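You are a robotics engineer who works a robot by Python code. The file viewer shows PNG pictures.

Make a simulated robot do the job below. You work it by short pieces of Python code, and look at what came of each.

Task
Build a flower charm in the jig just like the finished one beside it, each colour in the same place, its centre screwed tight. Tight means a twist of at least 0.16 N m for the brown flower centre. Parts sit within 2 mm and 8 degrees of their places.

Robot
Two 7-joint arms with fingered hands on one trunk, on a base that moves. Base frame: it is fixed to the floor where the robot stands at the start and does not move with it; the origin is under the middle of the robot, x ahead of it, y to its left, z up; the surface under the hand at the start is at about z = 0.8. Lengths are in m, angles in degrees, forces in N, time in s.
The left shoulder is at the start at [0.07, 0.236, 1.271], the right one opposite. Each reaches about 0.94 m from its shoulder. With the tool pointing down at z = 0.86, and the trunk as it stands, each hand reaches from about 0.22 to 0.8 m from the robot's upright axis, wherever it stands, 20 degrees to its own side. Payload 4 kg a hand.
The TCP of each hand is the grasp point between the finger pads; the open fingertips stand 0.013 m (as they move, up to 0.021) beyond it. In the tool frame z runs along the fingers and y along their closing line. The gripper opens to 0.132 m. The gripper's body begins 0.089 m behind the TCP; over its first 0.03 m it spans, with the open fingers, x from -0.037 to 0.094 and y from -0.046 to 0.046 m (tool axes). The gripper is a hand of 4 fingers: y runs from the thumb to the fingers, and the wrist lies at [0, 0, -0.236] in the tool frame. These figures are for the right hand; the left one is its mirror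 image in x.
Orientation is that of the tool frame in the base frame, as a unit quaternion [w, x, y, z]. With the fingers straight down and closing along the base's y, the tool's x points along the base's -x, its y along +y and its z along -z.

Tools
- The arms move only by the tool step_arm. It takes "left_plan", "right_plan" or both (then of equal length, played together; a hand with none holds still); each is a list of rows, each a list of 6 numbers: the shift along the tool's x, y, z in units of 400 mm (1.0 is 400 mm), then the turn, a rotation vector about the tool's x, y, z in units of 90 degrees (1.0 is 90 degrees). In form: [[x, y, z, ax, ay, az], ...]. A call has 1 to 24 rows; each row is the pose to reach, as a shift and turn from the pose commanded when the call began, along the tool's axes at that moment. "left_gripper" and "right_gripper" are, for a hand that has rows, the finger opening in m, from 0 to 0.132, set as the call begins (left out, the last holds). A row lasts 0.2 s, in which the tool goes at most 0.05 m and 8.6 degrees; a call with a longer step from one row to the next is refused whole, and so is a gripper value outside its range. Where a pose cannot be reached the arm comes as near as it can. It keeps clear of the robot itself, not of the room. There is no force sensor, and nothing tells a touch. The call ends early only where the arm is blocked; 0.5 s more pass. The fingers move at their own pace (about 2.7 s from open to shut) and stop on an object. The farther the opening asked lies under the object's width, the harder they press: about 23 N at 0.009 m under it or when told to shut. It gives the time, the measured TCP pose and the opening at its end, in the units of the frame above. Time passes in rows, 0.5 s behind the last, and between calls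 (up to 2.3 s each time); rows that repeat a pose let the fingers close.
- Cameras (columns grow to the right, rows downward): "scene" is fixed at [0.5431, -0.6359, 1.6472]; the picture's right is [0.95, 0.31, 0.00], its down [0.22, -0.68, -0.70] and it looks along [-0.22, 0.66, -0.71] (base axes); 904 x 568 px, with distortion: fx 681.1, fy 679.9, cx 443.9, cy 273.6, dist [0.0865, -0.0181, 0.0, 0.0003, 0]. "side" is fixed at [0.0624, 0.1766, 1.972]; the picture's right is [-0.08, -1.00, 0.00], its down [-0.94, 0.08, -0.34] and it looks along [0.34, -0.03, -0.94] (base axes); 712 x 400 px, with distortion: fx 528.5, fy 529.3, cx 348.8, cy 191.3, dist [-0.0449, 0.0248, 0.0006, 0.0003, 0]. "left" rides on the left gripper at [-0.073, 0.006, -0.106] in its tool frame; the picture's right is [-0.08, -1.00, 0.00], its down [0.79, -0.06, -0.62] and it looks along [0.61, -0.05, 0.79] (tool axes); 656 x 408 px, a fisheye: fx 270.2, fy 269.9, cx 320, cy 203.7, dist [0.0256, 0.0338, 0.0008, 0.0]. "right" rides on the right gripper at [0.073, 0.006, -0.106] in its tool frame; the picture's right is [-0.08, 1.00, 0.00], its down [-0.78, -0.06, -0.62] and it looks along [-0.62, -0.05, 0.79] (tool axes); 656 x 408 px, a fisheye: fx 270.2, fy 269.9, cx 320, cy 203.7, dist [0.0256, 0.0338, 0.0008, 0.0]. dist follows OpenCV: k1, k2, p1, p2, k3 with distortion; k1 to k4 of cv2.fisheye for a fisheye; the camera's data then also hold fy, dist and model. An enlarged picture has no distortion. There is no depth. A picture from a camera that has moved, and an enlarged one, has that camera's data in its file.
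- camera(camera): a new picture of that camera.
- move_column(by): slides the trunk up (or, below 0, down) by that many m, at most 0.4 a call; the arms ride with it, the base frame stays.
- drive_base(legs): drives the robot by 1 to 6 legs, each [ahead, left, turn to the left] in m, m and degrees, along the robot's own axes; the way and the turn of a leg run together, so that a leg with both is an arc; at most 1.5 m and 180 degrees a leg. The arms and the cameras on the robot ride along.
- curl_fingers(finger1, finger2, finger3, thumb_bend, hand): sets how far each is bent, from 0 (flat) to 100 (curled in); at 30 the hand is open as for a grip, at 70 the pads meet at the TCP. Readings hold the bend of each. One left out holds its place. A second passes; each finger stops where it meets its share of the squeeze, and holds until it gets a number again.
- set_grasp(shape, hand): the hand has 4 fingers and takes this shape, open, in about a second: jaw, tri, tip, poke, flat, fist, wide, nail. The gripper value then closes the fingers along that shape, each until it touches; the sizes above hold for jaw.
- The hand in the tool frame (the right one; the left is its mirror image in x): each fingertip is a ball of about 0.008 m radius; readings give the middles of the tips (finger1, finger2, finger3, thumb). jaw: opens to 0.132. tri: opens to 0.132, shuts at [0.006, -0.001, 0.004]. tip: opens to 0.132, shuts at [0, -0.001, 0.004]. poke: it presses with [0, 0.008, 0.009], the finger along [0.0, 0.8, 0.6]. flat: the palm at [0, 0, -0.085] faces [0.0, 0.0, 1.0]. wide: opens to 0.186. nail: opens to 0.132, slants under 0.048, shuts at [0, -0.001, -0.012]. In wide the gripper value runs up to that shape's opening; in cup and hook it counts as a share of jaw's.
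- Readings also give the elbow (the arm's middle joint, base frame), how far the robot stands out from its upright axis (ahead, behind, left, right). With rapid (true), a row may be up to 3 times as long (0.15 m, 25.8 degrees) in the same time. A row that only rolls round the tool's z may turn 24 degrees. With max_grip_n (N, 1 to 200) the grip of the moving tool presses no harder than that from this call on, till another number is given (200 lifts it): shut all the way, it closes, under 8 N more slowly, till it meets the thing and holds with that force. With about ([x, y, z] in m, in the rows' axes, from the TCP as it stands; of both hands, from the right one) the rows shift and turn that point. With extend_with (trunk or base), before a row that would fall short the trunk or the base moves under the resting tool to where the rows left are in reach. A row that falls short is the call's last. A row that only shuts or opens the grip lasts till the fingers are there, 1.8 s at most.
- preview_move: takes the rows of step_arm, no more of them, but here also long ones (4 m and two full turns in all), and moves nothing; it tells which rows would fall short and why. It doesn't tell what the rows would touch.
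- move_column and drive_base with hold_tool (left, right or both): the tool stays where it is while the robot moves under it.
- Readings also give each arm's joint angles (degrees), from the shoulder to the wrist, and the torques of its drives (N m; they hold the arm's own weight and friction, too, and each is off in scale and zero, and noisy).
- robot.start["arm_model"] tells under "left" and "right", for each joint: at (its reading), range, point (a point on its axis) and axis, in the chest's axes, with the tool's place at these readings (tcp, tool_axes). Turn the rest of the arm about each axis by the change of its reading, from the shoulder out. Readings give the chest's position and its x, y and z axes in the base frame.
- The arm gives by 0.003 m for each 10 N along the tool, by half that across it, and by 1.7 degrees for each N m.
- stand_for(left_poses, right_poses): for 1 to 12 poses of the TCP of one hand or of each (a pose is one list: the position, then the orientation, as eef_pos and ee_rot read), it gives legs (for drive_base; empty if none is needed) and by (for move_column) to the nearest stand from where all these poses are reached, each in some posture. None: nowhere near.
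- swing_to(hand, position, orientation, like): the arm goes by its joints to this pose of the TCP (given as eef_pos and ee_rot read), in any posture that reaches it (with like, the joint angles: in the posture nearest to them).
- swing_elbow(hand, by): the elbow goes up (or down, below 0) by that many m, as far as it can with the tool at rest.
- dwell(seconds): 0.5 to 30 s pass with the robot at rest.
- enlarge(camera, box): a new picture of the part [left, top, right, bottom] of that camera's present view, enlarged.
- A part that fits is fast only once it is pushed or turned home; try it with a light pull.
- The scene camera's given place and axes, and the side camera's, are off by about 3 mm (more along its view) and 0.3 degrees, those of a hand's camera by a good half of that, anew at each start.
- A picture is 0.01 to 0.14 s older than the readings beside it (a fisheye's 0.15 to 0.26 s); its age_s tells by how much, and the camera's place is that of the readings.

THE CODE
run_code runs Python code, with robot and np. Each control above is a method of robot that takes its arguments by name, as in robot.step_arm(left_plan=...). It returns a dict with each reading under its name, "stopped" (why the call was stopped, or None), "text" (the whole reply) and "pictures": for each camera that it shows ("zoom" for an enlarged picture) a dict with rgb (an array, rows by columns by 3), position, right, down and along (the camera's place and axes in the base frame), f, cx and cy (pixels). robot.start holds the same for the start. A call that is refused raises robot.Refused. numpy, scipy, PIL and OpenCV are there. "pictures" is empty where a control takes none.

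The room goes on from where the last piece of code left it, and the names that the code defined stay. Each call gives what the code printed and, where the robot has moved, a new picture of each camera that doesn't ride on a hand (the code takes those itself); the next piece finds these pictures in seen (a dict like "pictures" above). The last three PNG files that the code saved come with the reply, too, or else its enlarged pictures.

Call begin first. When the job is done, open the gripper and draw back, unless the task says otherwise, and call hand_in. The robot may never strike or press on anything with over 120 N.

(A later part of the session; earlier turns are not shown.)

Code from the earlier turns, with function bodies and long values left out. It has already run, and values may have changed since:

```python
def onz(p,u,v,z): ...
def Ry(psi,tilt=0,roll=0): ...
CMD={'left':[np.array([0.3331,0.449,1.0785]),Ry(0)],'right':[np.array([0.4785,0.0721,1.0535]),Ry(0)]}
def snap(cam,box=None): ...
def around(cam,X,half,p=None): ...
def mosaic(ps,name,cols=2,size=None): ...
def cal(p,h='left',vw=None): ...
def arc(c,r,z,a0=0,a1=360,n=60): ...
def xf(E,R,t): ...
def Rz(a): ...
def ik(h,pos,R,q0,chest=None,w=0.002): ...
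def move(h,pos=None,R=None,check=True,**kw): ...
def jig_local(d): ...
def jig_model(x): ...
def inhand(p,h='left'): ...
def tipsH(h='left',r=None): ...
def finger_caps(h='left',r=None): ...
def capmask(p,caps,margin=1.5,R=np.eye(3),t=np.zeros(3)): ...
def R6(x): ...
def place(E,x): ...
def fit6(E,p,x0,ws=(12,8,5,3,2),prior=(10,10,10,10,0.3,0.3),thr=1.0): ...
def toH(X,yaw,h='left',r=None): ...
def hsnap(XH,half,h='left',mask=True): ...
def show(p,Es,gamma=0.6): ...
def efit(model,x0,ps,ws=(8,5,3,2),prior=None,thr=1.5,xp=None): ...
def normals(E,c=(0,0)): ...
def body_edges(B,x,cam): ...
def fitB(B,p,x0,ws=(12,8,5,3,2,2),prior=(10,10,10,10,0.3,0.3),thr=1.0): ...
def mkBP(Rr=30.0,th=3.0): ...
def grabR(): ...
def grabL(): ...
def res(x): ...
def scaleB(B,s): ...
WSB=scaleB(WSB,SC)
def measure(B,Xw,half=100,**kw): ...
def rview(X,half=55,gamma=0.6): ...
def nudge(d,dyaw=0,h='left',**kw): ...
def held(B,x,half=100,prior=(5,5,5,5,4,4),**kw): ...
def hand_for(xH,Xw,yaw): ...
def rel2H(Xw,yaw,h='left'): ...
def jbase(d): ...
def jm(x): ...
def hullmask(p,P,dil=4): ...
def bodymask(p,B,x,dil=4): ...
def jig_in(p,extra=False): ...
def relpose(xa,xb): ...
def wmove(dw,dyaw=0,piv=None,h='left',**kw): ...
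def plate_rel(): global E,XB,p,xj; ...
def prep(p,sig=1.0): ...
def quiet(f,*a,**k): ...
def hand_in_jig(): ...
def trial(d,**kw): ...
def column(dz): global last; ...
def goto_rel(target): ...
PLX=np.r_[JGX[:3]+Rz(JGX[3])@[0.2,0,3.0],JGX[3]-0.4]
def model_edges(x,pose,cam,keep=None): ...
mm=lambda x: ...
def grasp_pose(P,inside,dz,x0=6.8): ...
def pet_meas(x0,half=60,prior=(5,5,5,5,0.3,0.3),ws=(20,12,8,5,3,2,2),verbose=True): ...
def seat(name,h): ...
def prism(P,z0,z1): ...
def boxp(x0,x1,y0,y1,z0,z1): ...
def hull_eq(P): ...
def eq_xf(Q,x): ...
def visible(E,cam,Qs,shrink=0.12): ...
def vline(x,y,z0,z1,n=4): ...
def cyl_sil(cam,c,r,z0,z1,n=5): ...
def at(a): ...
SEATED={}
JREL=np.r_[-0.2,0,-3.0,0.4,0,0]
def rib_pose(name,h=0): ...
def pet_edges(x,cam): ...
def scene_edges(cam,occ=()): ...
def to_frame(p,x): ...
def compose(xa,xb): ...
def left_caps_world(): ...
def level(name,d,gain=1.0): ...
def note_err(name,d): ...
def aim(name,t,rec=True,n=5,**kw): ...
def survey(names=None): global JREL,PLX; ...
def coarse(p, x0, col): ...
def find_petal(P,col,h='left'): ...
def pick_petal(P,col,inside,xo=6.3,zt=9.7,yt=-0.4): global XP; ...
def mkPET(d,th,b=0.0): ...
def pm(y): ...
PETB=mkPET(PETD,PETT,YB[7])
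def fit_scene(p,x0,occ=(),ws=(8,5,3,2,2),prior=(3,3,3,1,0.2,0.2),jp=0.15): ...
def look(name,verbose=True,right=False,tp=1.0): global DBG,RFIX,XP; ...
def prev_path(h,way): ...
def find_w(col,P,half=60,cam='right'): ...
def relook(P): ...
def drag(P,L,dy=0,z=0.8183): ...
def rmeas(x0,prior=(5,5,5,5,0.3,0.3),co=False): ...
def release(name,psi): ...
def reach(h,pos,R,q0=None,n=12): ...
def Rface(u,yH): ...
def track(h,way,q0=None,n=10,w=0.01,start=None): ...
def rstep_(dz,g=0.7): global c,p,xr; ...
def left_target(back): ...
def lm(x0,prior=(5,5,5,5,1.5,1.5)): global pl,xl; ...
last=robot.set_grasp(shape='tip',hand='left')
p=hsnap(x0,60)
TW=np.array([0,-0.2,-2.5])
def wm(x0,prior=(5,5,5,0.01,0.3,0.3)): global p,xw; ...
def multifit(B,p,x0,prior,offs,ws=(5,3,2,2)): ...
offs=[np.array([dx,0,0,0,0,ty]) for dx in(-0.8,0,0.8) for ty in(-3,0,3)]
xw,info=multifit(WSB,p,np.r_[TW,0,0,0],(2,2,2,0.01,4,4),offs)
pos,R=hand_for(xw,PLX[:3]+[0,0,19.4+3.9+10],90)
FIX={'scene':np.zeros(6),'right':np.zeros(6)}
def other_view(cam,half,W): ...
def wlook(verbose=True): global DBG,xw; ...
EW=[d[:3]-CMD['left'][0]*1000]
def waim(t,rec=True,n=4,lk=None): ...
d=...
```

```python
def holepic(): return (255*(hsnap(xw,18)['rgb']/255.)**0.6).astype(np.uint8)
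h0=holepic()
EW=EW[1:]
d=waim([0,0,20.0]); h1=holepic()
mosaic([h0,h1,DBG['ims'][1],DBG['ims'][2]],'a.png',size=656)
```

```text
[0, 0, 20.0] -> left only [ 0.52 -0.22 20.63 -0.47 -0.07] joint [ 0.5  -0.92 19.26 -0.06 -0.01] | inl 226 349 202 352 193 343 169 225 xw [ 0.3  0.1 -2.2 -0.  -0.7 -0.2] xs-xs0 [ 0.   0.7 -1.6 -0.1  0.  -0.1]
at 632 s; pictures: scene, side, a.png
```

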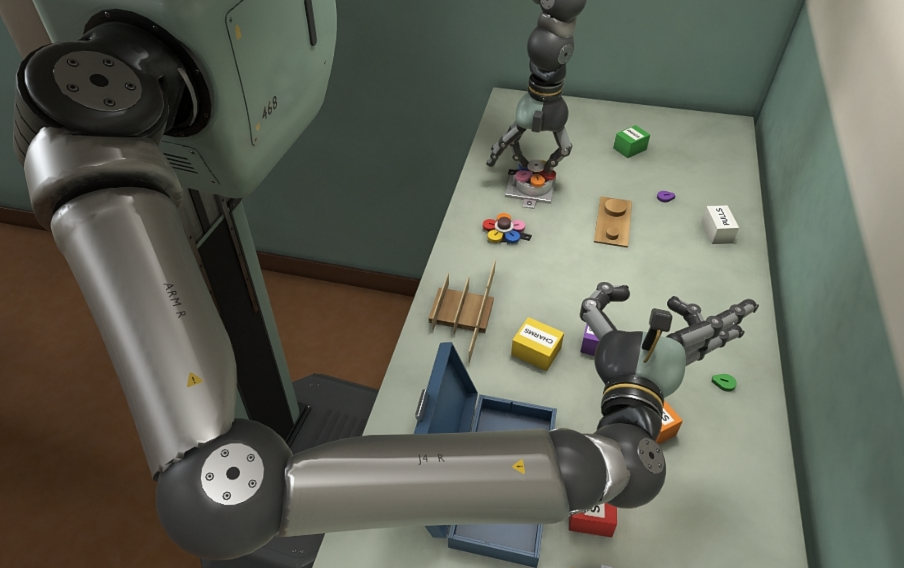

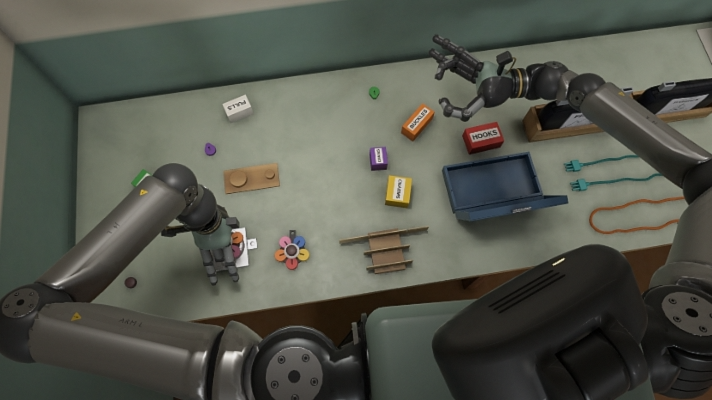

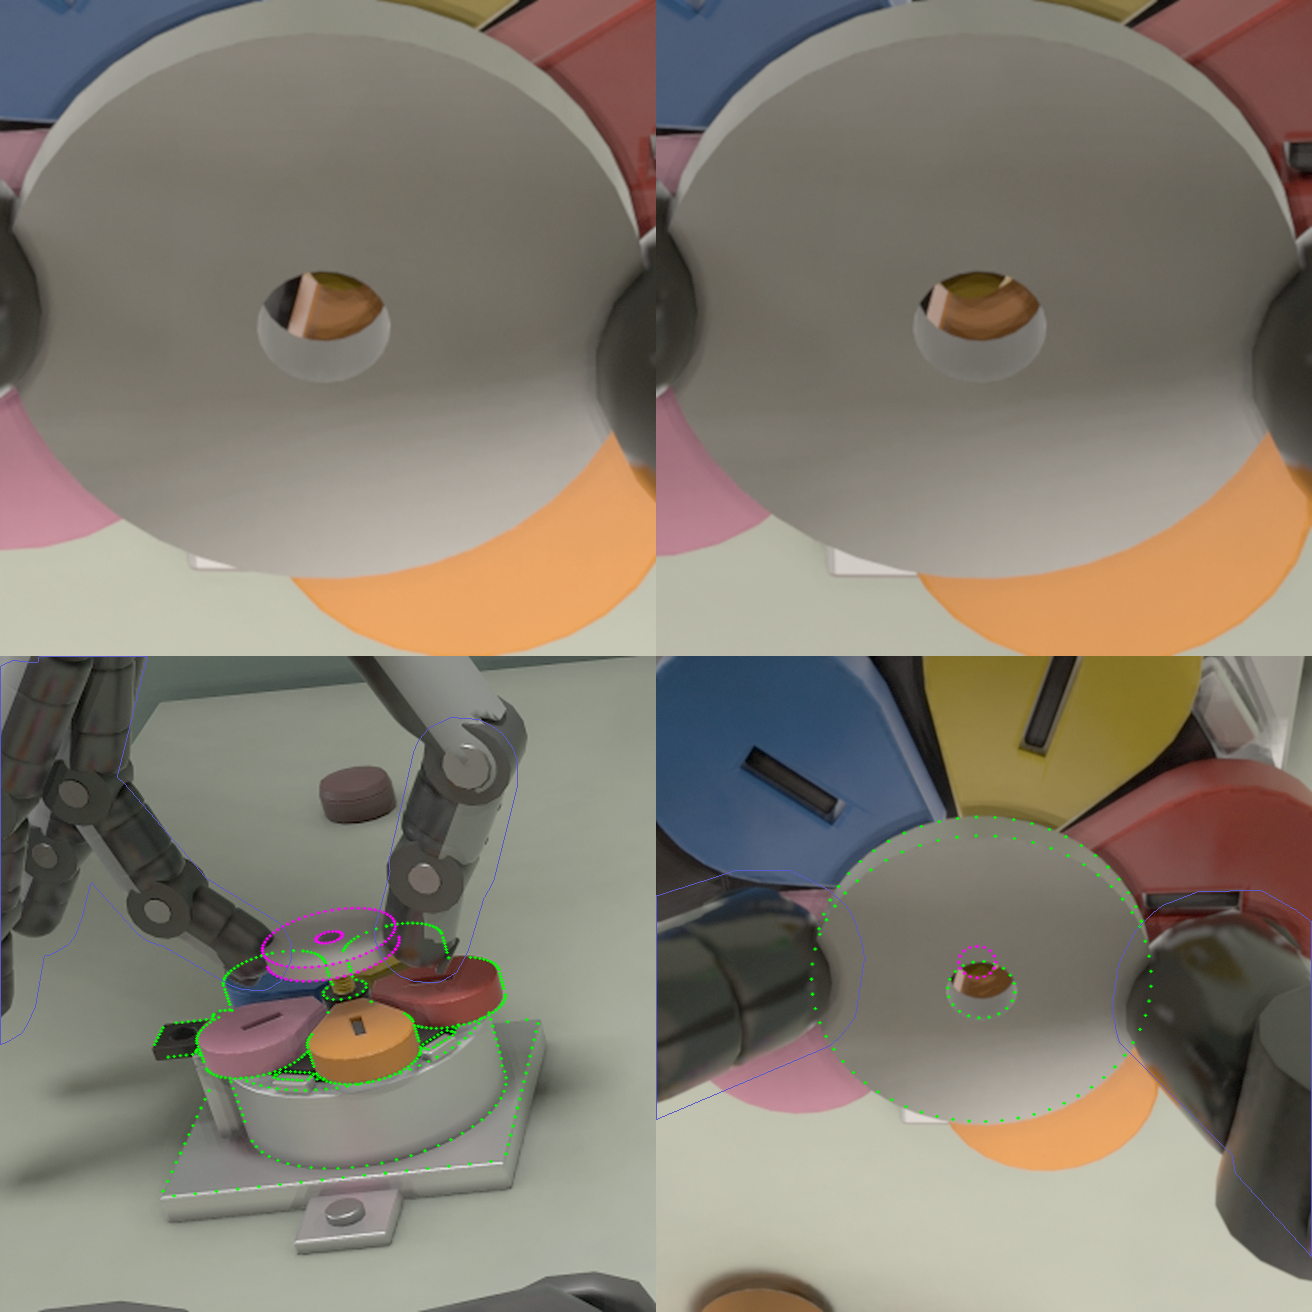

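```python
wmove([-0.2,1.0,-0.5]); d=wlook(); h0=holepic()
wmove([-0.5*d[0],-0.5*d[1],-1.8]); d=wlook(); h1=holepic()
mosaic([h0,h1,DBG['ims'][1],DBG['ims'][2]],'a.png',size=656)
```

```text
left only [ 0.17  1.23 20.77 -0.49 -0.08] joint [ 0.26  0.49 19.37 -0.36  0.09] | inl 237 345 218 366 193 349 149 226 xw [ 0.3  0.1 -2.2 -0.  -0.8 -0.2] xs-xs0 [ 1.3  1.6 -1.  -0.1  0.  -0. ]
left only [ 0.67  0.96 19.22 -0.42  0.51] joint [ 0.74  0.28 17.96 -0.22  0.65] | inl 236 348 210 350 198 342 134 223 xw [ 0.2  0.1 -2.2 -0.  -0.7  0.4] xs-xs0 [ 1.2  1.1 -1.7 -0.1  0.  -0. ]
at 634 s; pictures: scene, side, a.png
```

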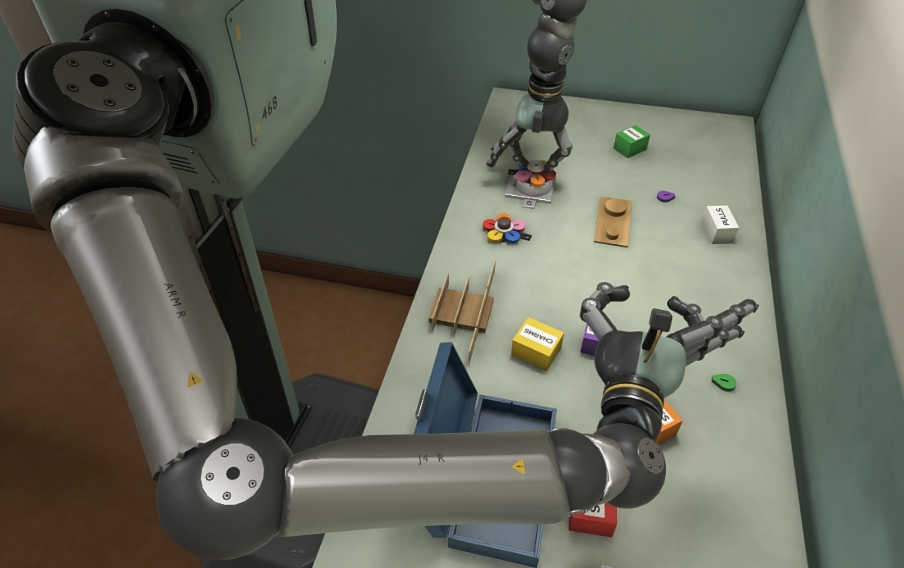

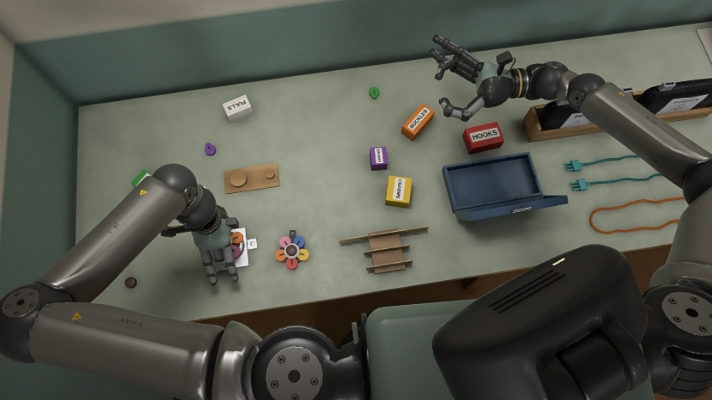

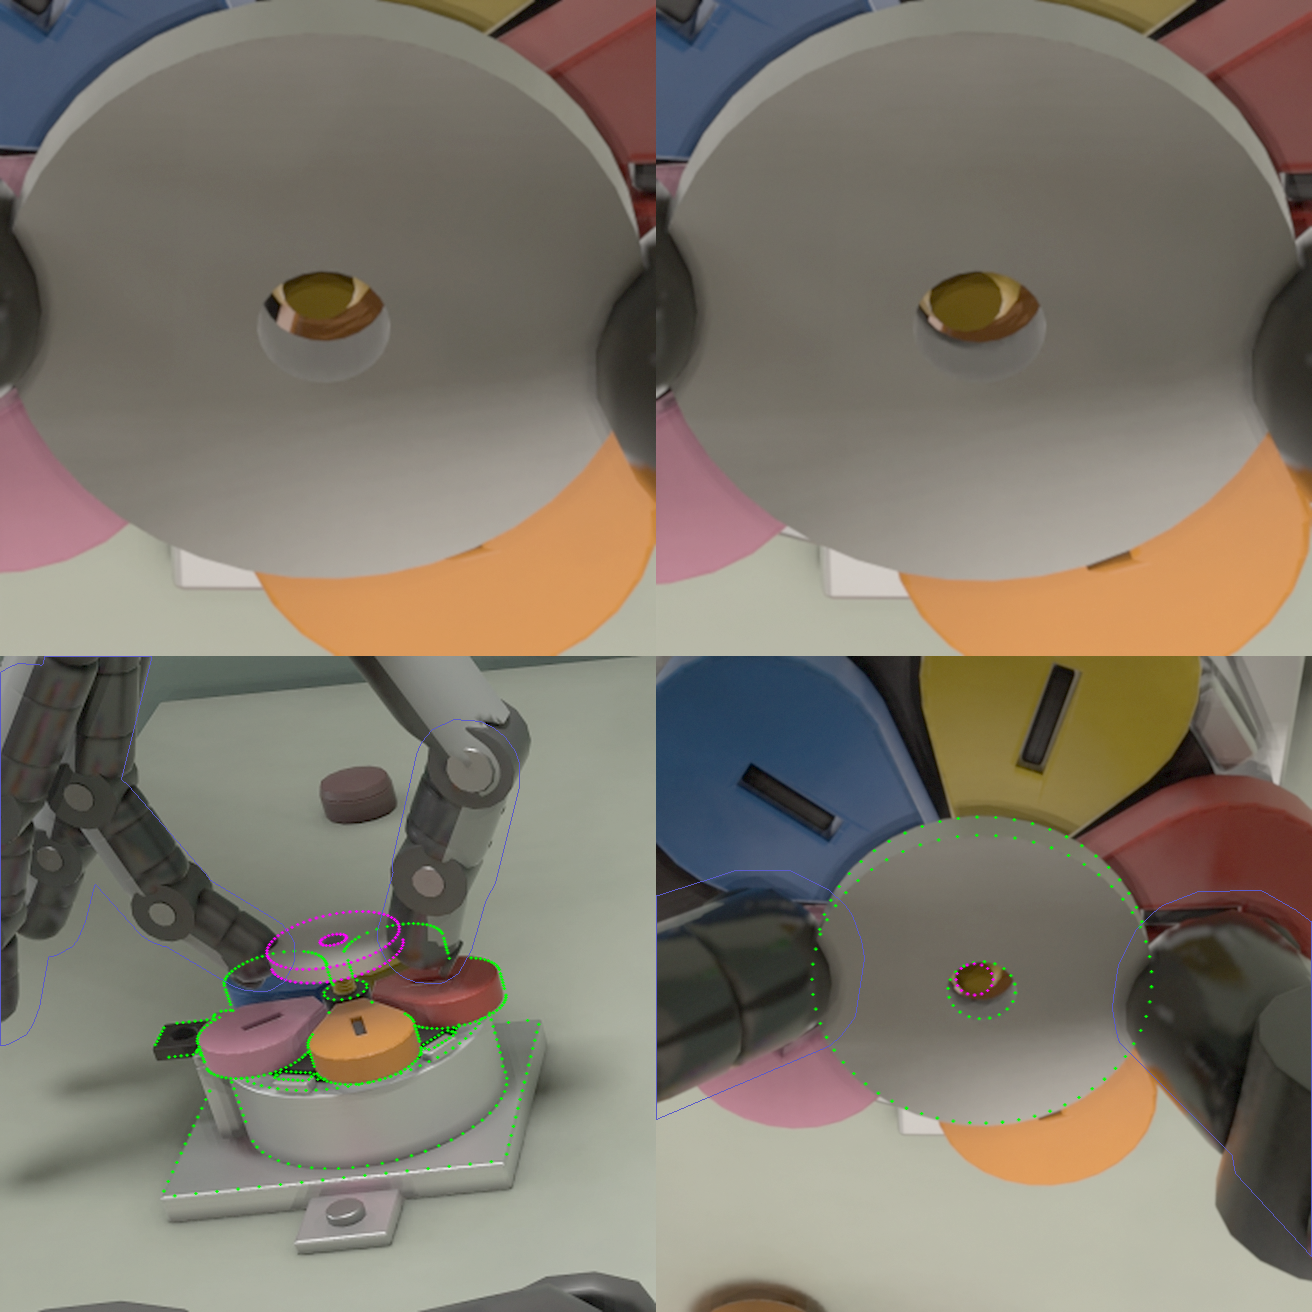

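```python
wmove([-0.7,-0.2,-1.4]); d=wlook(); h0=holepic()
wmove([-0.5*d[0],-0.5*d[1],max(-2,15.0-d[2])]); d=wlook(); h1=holepic()
mosaic([h0,h1,DBG['ims'][1],DBG['ims'][3]],'a.png',size=656)
```

```text
left only [-0.33  0.9  18.14 -0.47  0.09] joint [-0.22  0.17 16.82 -0.34  0.3 ] | inl 235 346 214 347 192 337 140 223 xw [ 0.2  0.1 -2.3 -0.  -0.8 -0. ] xs-xs0 [ 1.   0.3 -2.5 -0.1  0.  -0. ]
left only [-0.44  1.31 16.21 -0.45 -0.03] joint [-0.4   0.57 14.82 -0.15  0.04] | inl 252 360 204 340 191 331 150 224 xw [ 0.3  0.1 -2.2 -0.  -0.7 -0.1] xs-xs0 [ 0.2  0.4 -2.1 -0.   0.  -0.1]
at 635 s; pictures: scene, side, a.png
```

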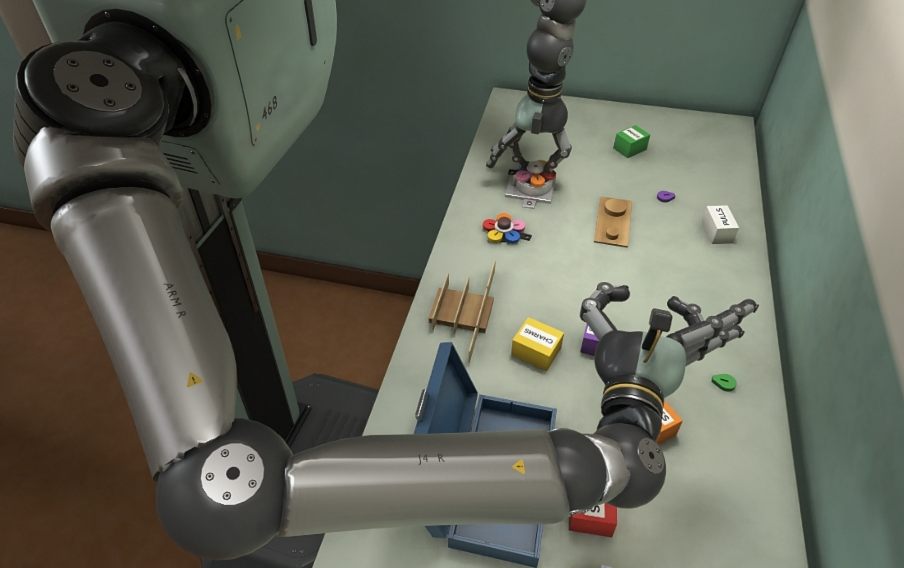

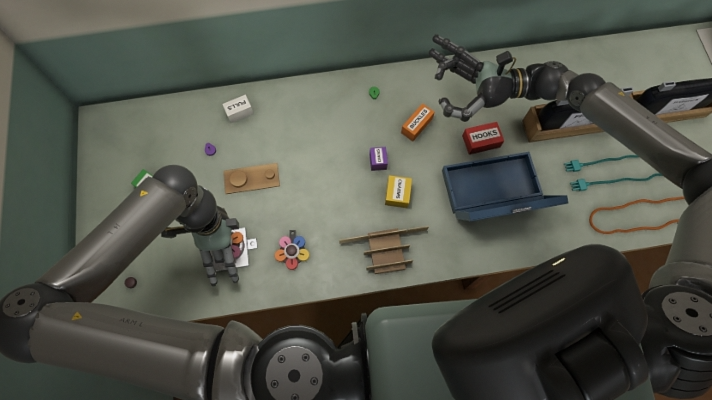

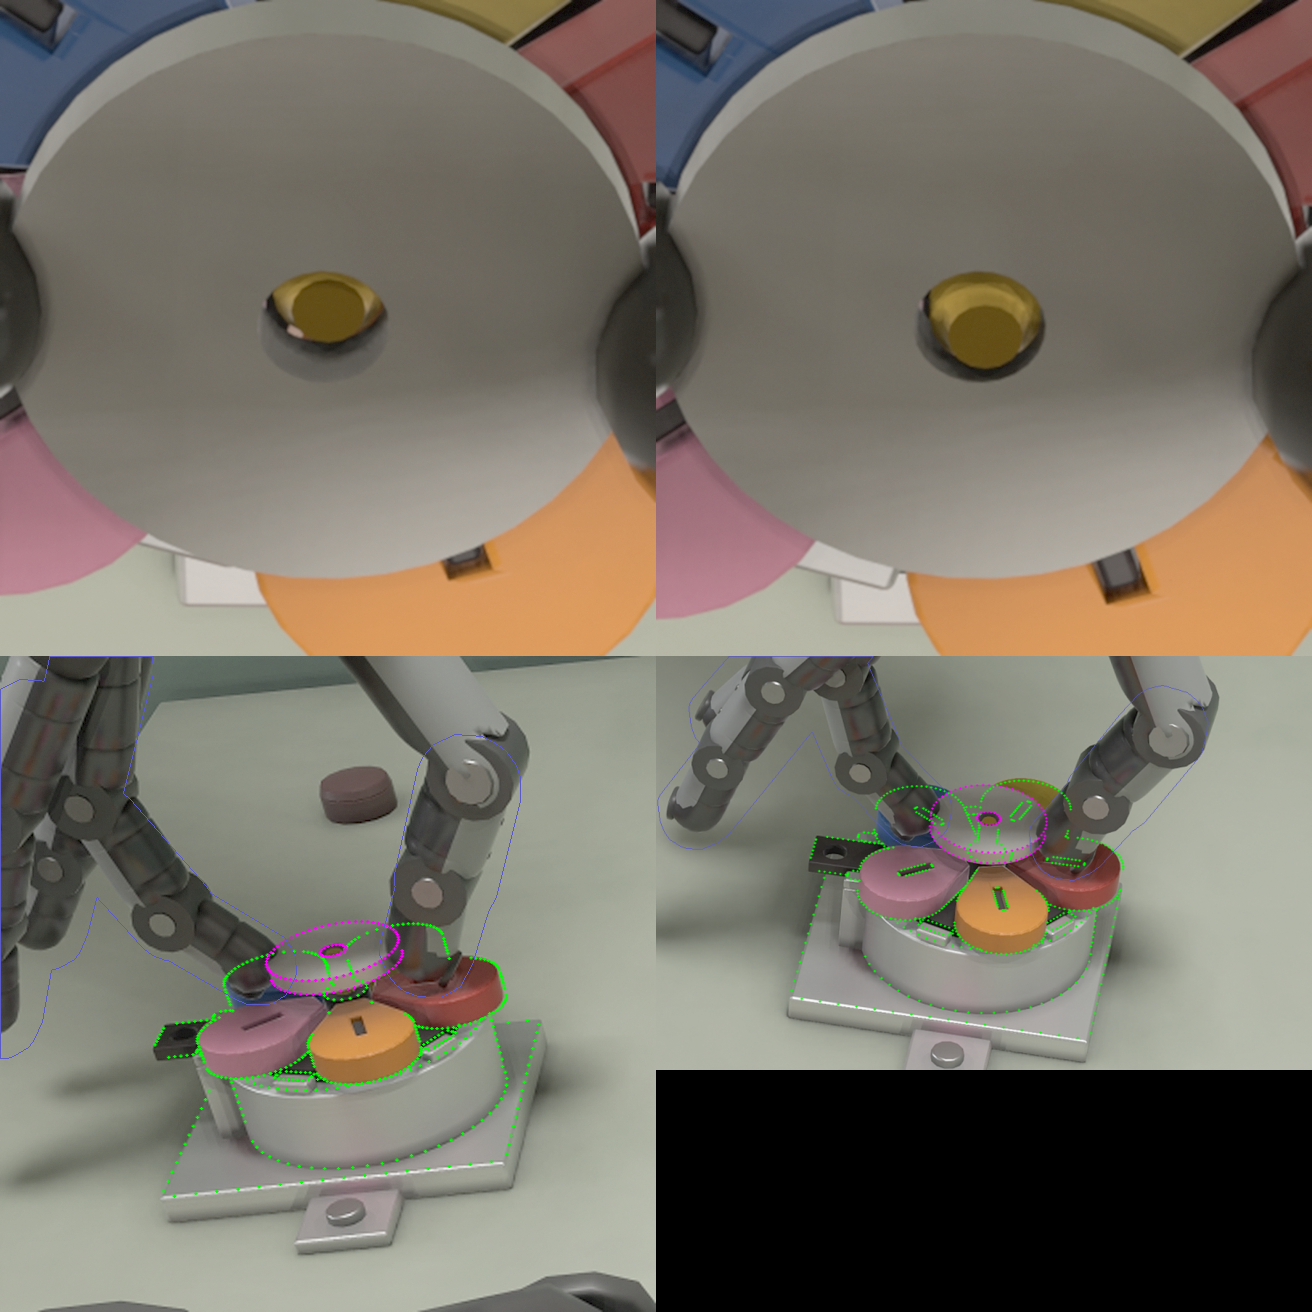

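```python
move('left',grip=0.039,hold=8,verbose=False)
wmove([0,0,22],step=0.004)
move('left',[0.372,0.422,0.885],Ry(90),grip=0.08,hold=6)
W0=np.r_[arc((0,0),17.1,0),arc((0,0),17.1,-3.9)]
def wsurvey(rel0=np.array([0,0,11.4,0,0,0.])):
    xs0=rel2H(PLX[:3],PLX[3]); pw=hsnap(xs0,105); m0=pw['mask']
    pw['mask']=m0|hullmask(pw,place(place(W0,rel0),xs0),8)
    xs,i1,Es=fit_scene(pw,xs0,ws=(12,8,5,3,2,2),jp=1.0); print('jig',np.round(JREL+[xs[6],xs[7],0,xs[8],0,0],2),i1['inl'],i1['n'])
    ql=to_frame(pw,xs[:6]); ql['mask']=m0; ql.pop('_g',None)
    qs,E1,j1=other_view('scene',32,place(W0,rel0)); qr,E2,j2=other_view('right',32,place(W0,rel0))
    rel,i3=fitB(WSB,[ql,qs,qr],rel0,ws=(6,4,3,2,2),prior=(3,3,3,0.01,3,3)); print('washer',np.round(rel,2),i3)
    for n in SEATED:
        q=dict(ql); q['mask']=pw['mask']; x,info=fitB(PETB,q,SEATED[n],ws=(8,5,3,2,2),prior=(1,1,0.5,4,1,1)); print(n,np.round(relpose(x,rib_pose(n)),2),info['inl'],info['n'])
    return [show(pw,[Es,body_edges(WSB,compose(xs[:6],rel),pw['position'])]),(255*(qr['rgb']/255.)**0.6).astype(np.uint8),qs['rgb']]
mosaic(wsurvey(),'a.png',size=656)
```

```text
left t 641.6 pos [0.3734, 0.4232, 0.8857] yaw 90.3 err mm [1.4 1.2 0.7] deg [-0.  -0.2  0.3] gap 0.0797 stop None q [94.6, 81.4, -114.8, 119.0, -71.6, -9.3, -53.8]
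jig [-0.09  0.15 -3.   -0.55  0.    0.  ] 359 492
washer [-0.33 -0.32 11.59 -0.   -0.47 -0.14] {'n': 323, 'inl': 293, 'med': 0.43, 'sd': array([0.05, 0.07, 0.06, 0.01, 0.26, 0.34])}
orange [-0.23  0.14 -0.06  0.33  0.05 -0.05] 43 44
pink [-0.08  0.03  0.06 -0.31  0.07 -0.15] 56 56
red [-0.04 -0.15 -0.02  1.86  0.17  0.08] 60 60
blue [ 0.11 -0.03  0.1  -0.33 -0.01 -0.07] 63 70
yellow [-0.01 -0.02  0.18 -0.44  0.03 -0.11] 53 68
at 642 s; pictures: scene, side, a.png
```

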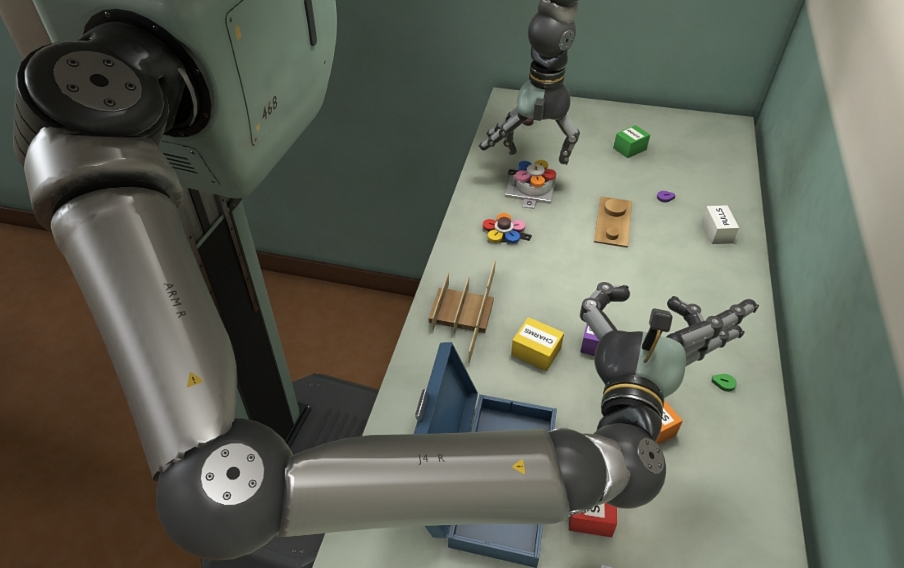

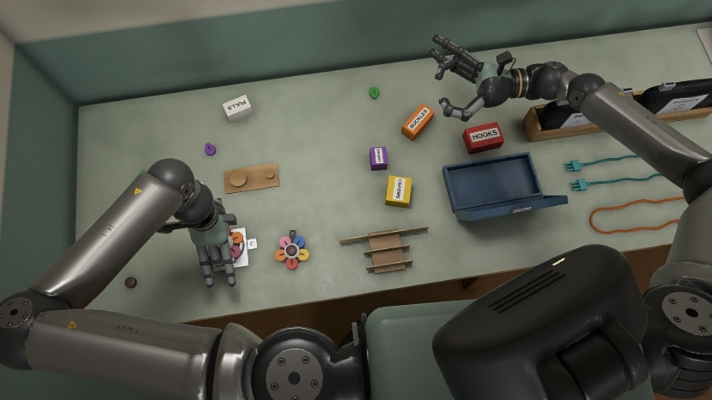

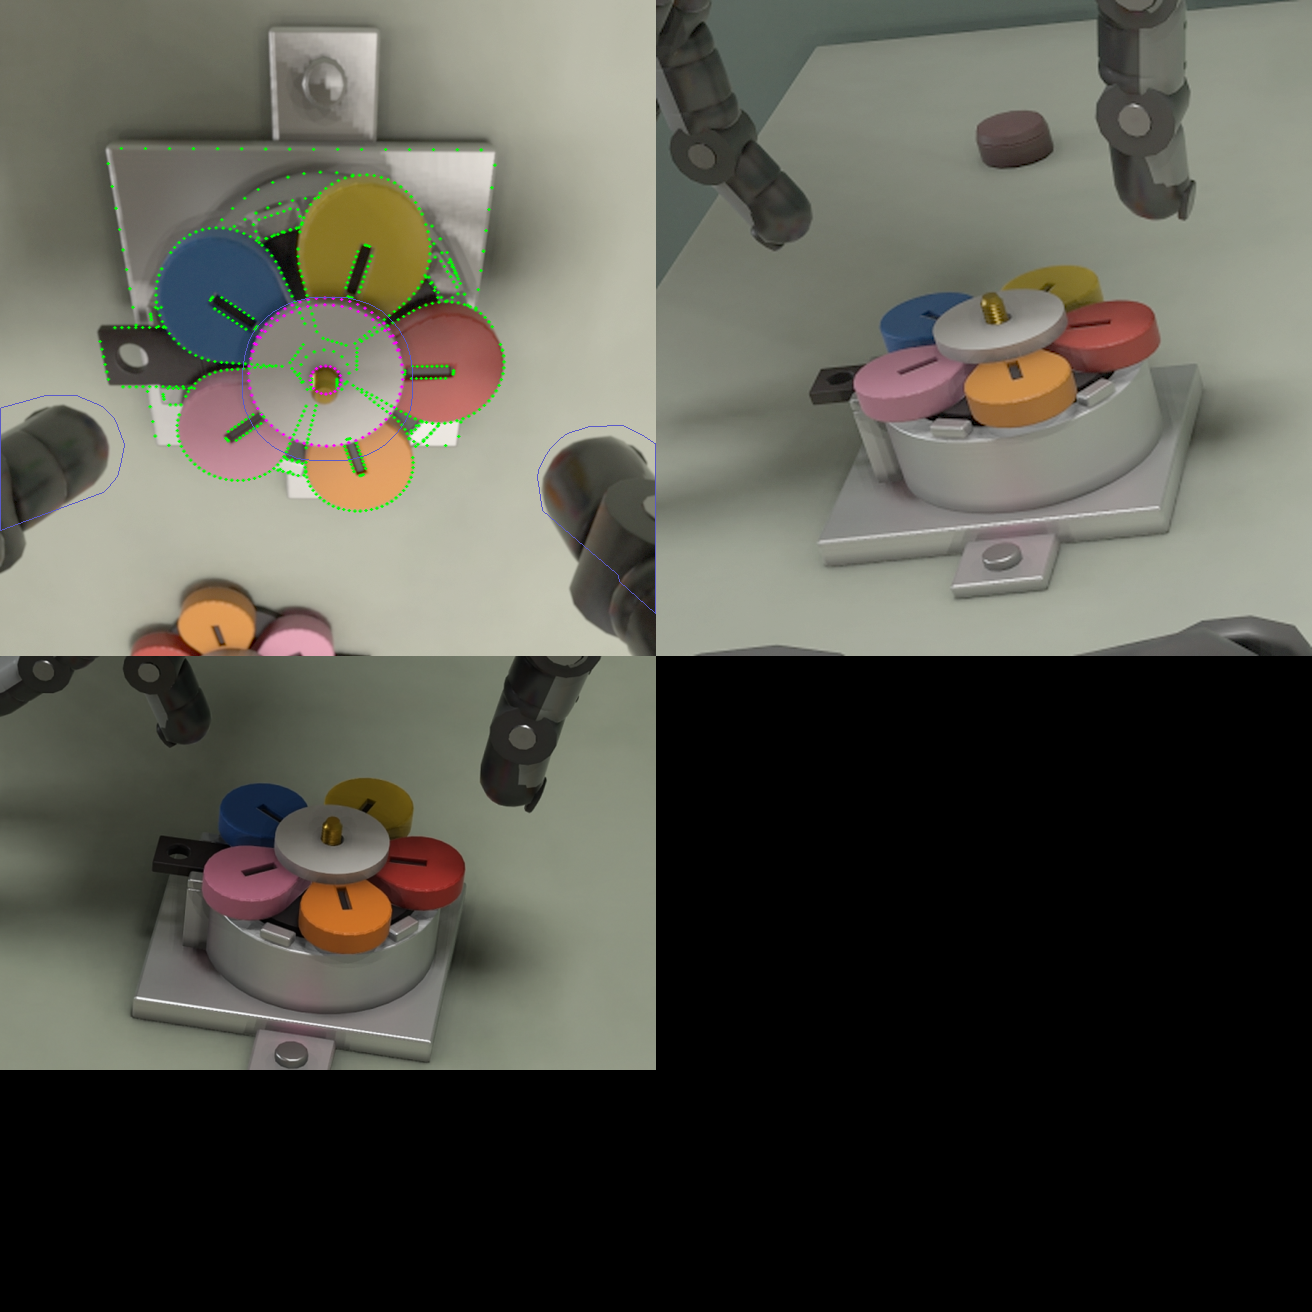

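```python
way=[((0.372,0.44,0.91),Ry(180)),((0.34,0.52,0.90),Ry(270)),((0.308,0.643,0.87),Ry(270)),((0.308,0.643,0.812),Ry(270))]
track('left',way); print(prev_path('left',way))
MX=np.array([0.349,0.281,0.825])
a=around('left',MX,30); b=around('right',MX,22); c_=around('right',np.array([0.308,0.643,0.808]),12); e=around('scene',MX,28)
g=lambda p:(255*(p['rgb']/255.)**0.6).astype(np.uint8)
mosaic([g(a),g(b),g(c_),g(e)],'a.png',size=656)
s=snap('side'); print('wall/table corner', onz(s,78,105,0.802) if 'onz' in globals() else None, onz(s,75,337,0.802))
```

```text
left [0.372 0.44  0.91 ] [  96.   84. -111.  118.  -76.   -6.   33.] err 0.0 elbow [0.14 0.58 1.29] wrist [0.37 0.44 1.15]
left [0.34 0.52 0.9 ] [  96.   94. -112.  112.  -76.   -6.  107.] err 0.0 elbow [0.08 0.58 1.29] wrist [0.34 0.52 1.14]
left [0.308 0.643 0.87 ] [  93.   98. -114.   91.  -69.   -1.   83.] err 0.0 elbow [0.05 0.58 1.28] wrist [0.31 0.64 1.11]
left [0.308 0.643 0.812] [  88.   93. -122.   87.  -56.    2.   85.] err 0.0 elbow [0.08 0.58 1.28] wrist [0.31 0.64 1.05]
left hand would fall short: row 13, 14, 15, 16, 17, 18, 19, 20, 21, 22, 23, 24 (row 13: joint 2, 7 at its end (1 is at the shoulder); short by 0.004 m and 53.0 degrees; another posture of the arm reaches the last pose; with extend_with the robot looks for a place from which the rows are in reach)
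left fingertips at the last pose, as now bent (base frame): [[0.406, 0.62, 0.82], [0.356, 0.643, 0.807], [0.408, 0.666, 0.821], [0.258, 0.643, 0.807]]
wall/table corner [0.7742 0.8083 0.802 ] [0.2005 0.7608 0.802 ]
at 642 s; pictures: scene, side, a.png
```

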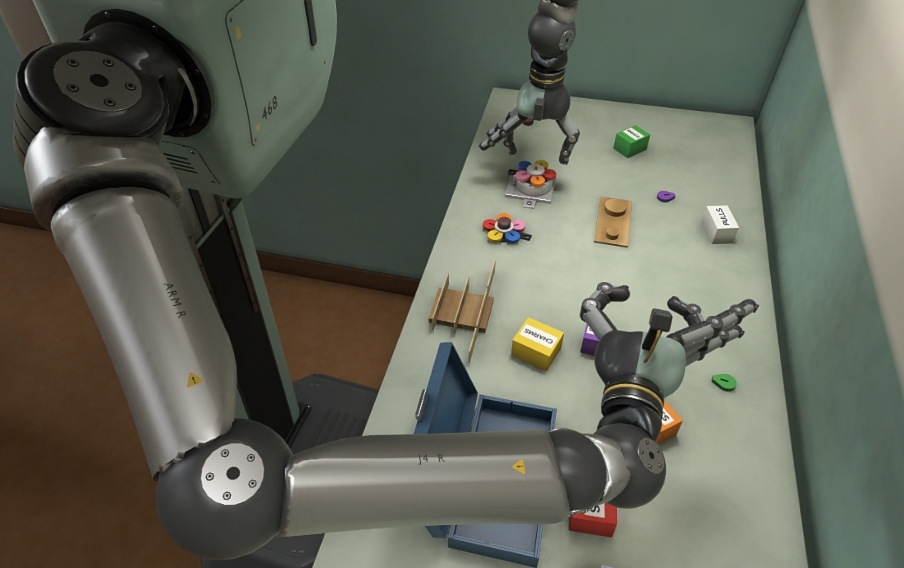

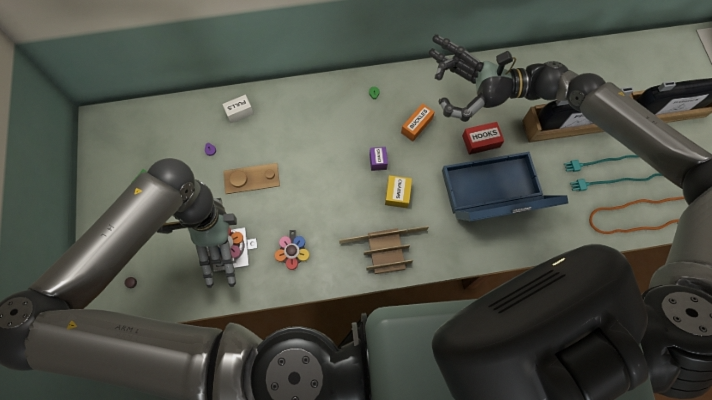

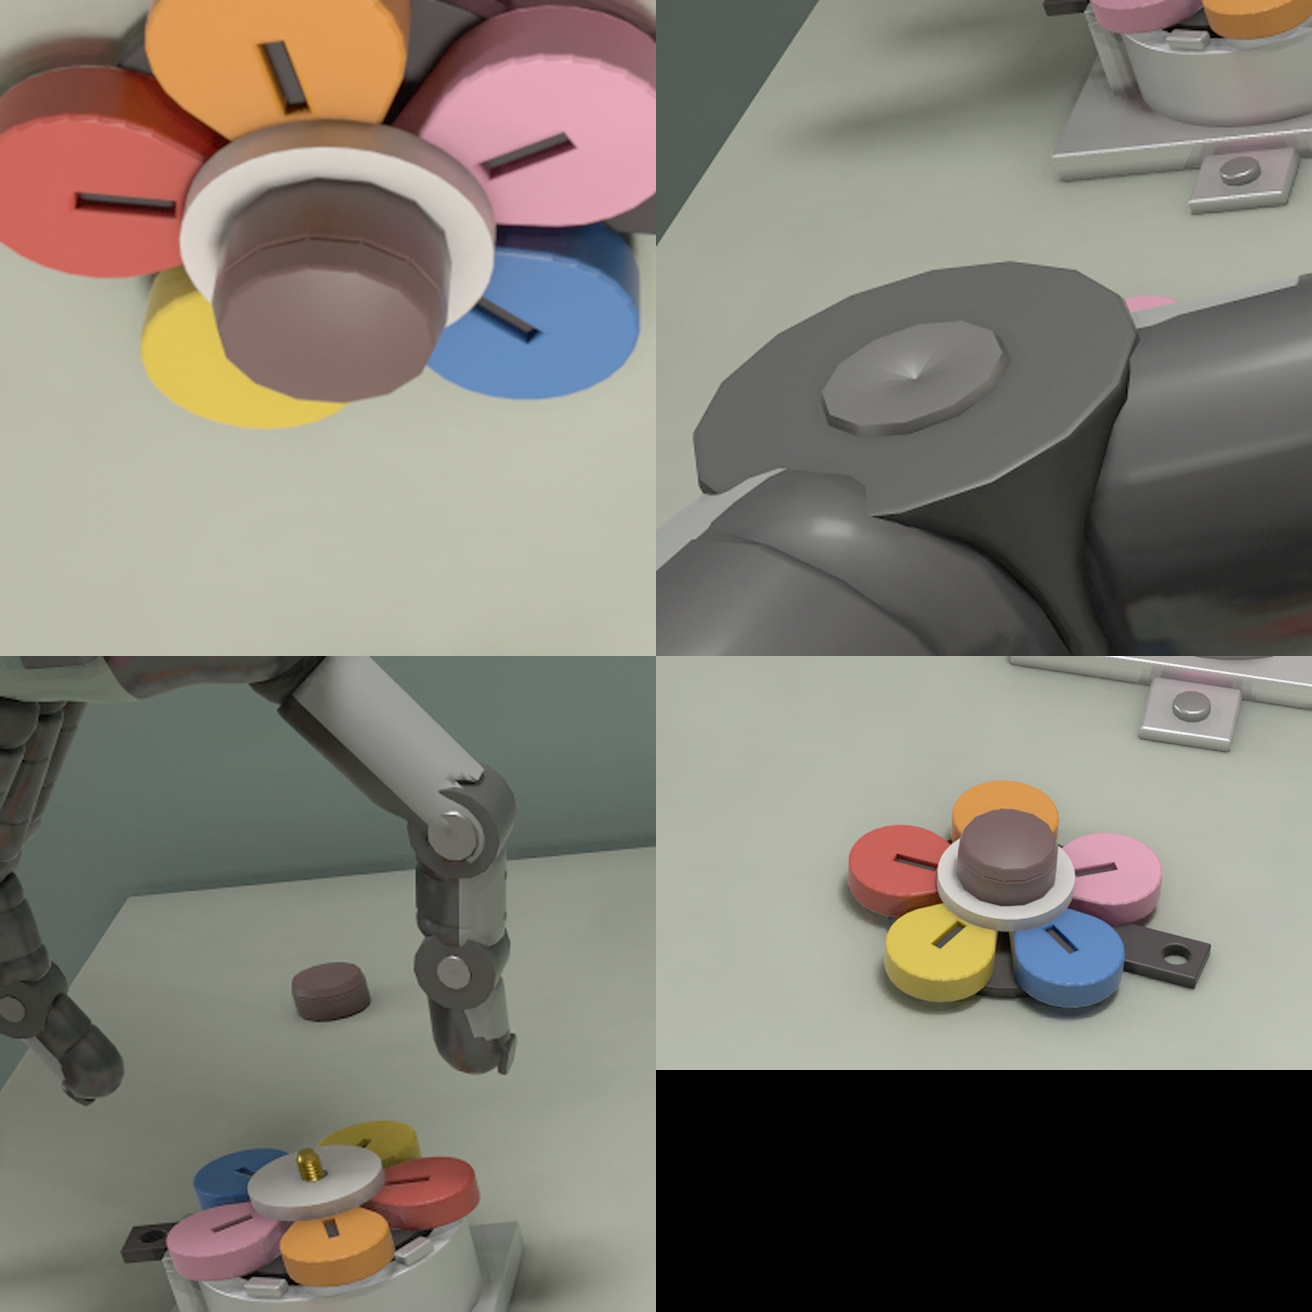

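```python
move('left',(0.372,0.44,0.91),Ry(180),grip=0.04); 
move('left',(0.34,0.52,0.90),Ry(270)); print(last['left_elbow'])
move('left',(0.308,0.635,0.87),Ry(270),step=0.03,hold=3); print(last['left_elbow'])
NX=np.array([308,643,813.])
x0=np.r_[toH(NX,270),0,0]; pn1=hsnap(x0,45)
mosaic([g(pn1),snap('left'),g(around('scene',NX*1e-3,22)),g(around('right',NX*1e-3,12))],'a.png',size=656)
```

```text
left t 644.5 pos [0.3722, 0.4407, 0.9091] yaw -179.5 err mm [ 0.2  0.7 -0.9] deg [ 0.1 -0.3  0.5] gap 0.0414 stop None q [91.1, 84.9, -105.9, 119.2, -76.6, -7.4, 33.9]
left t 647.4 pos [0.3412, 0.5209, 0.8998] yaw -89.9 err mm [ 1.2  0.9 -0.2] deg [-0.1 -0.1  0.1] gap 0.0414 stop None q [85.0, 94.4, -101.3, 112.2, -74.4, -5.6, 107.1]
[0.0714, 0.582, 1.2913]
left t 649.8 pos [0.3067, 0.6345, 0.8704] yaw -90.0 err mm [-1.3 -0.5  0.4] deg [-0.1 -0.1  0. ] gap 0.0414 stop None q [79.7, 98.7, -102.1, 94.4, -67.4, 0.1, 85.5]
[0.046, 0.5838, 1.292]
at 650 s; pictures: scene, side, a.png
```

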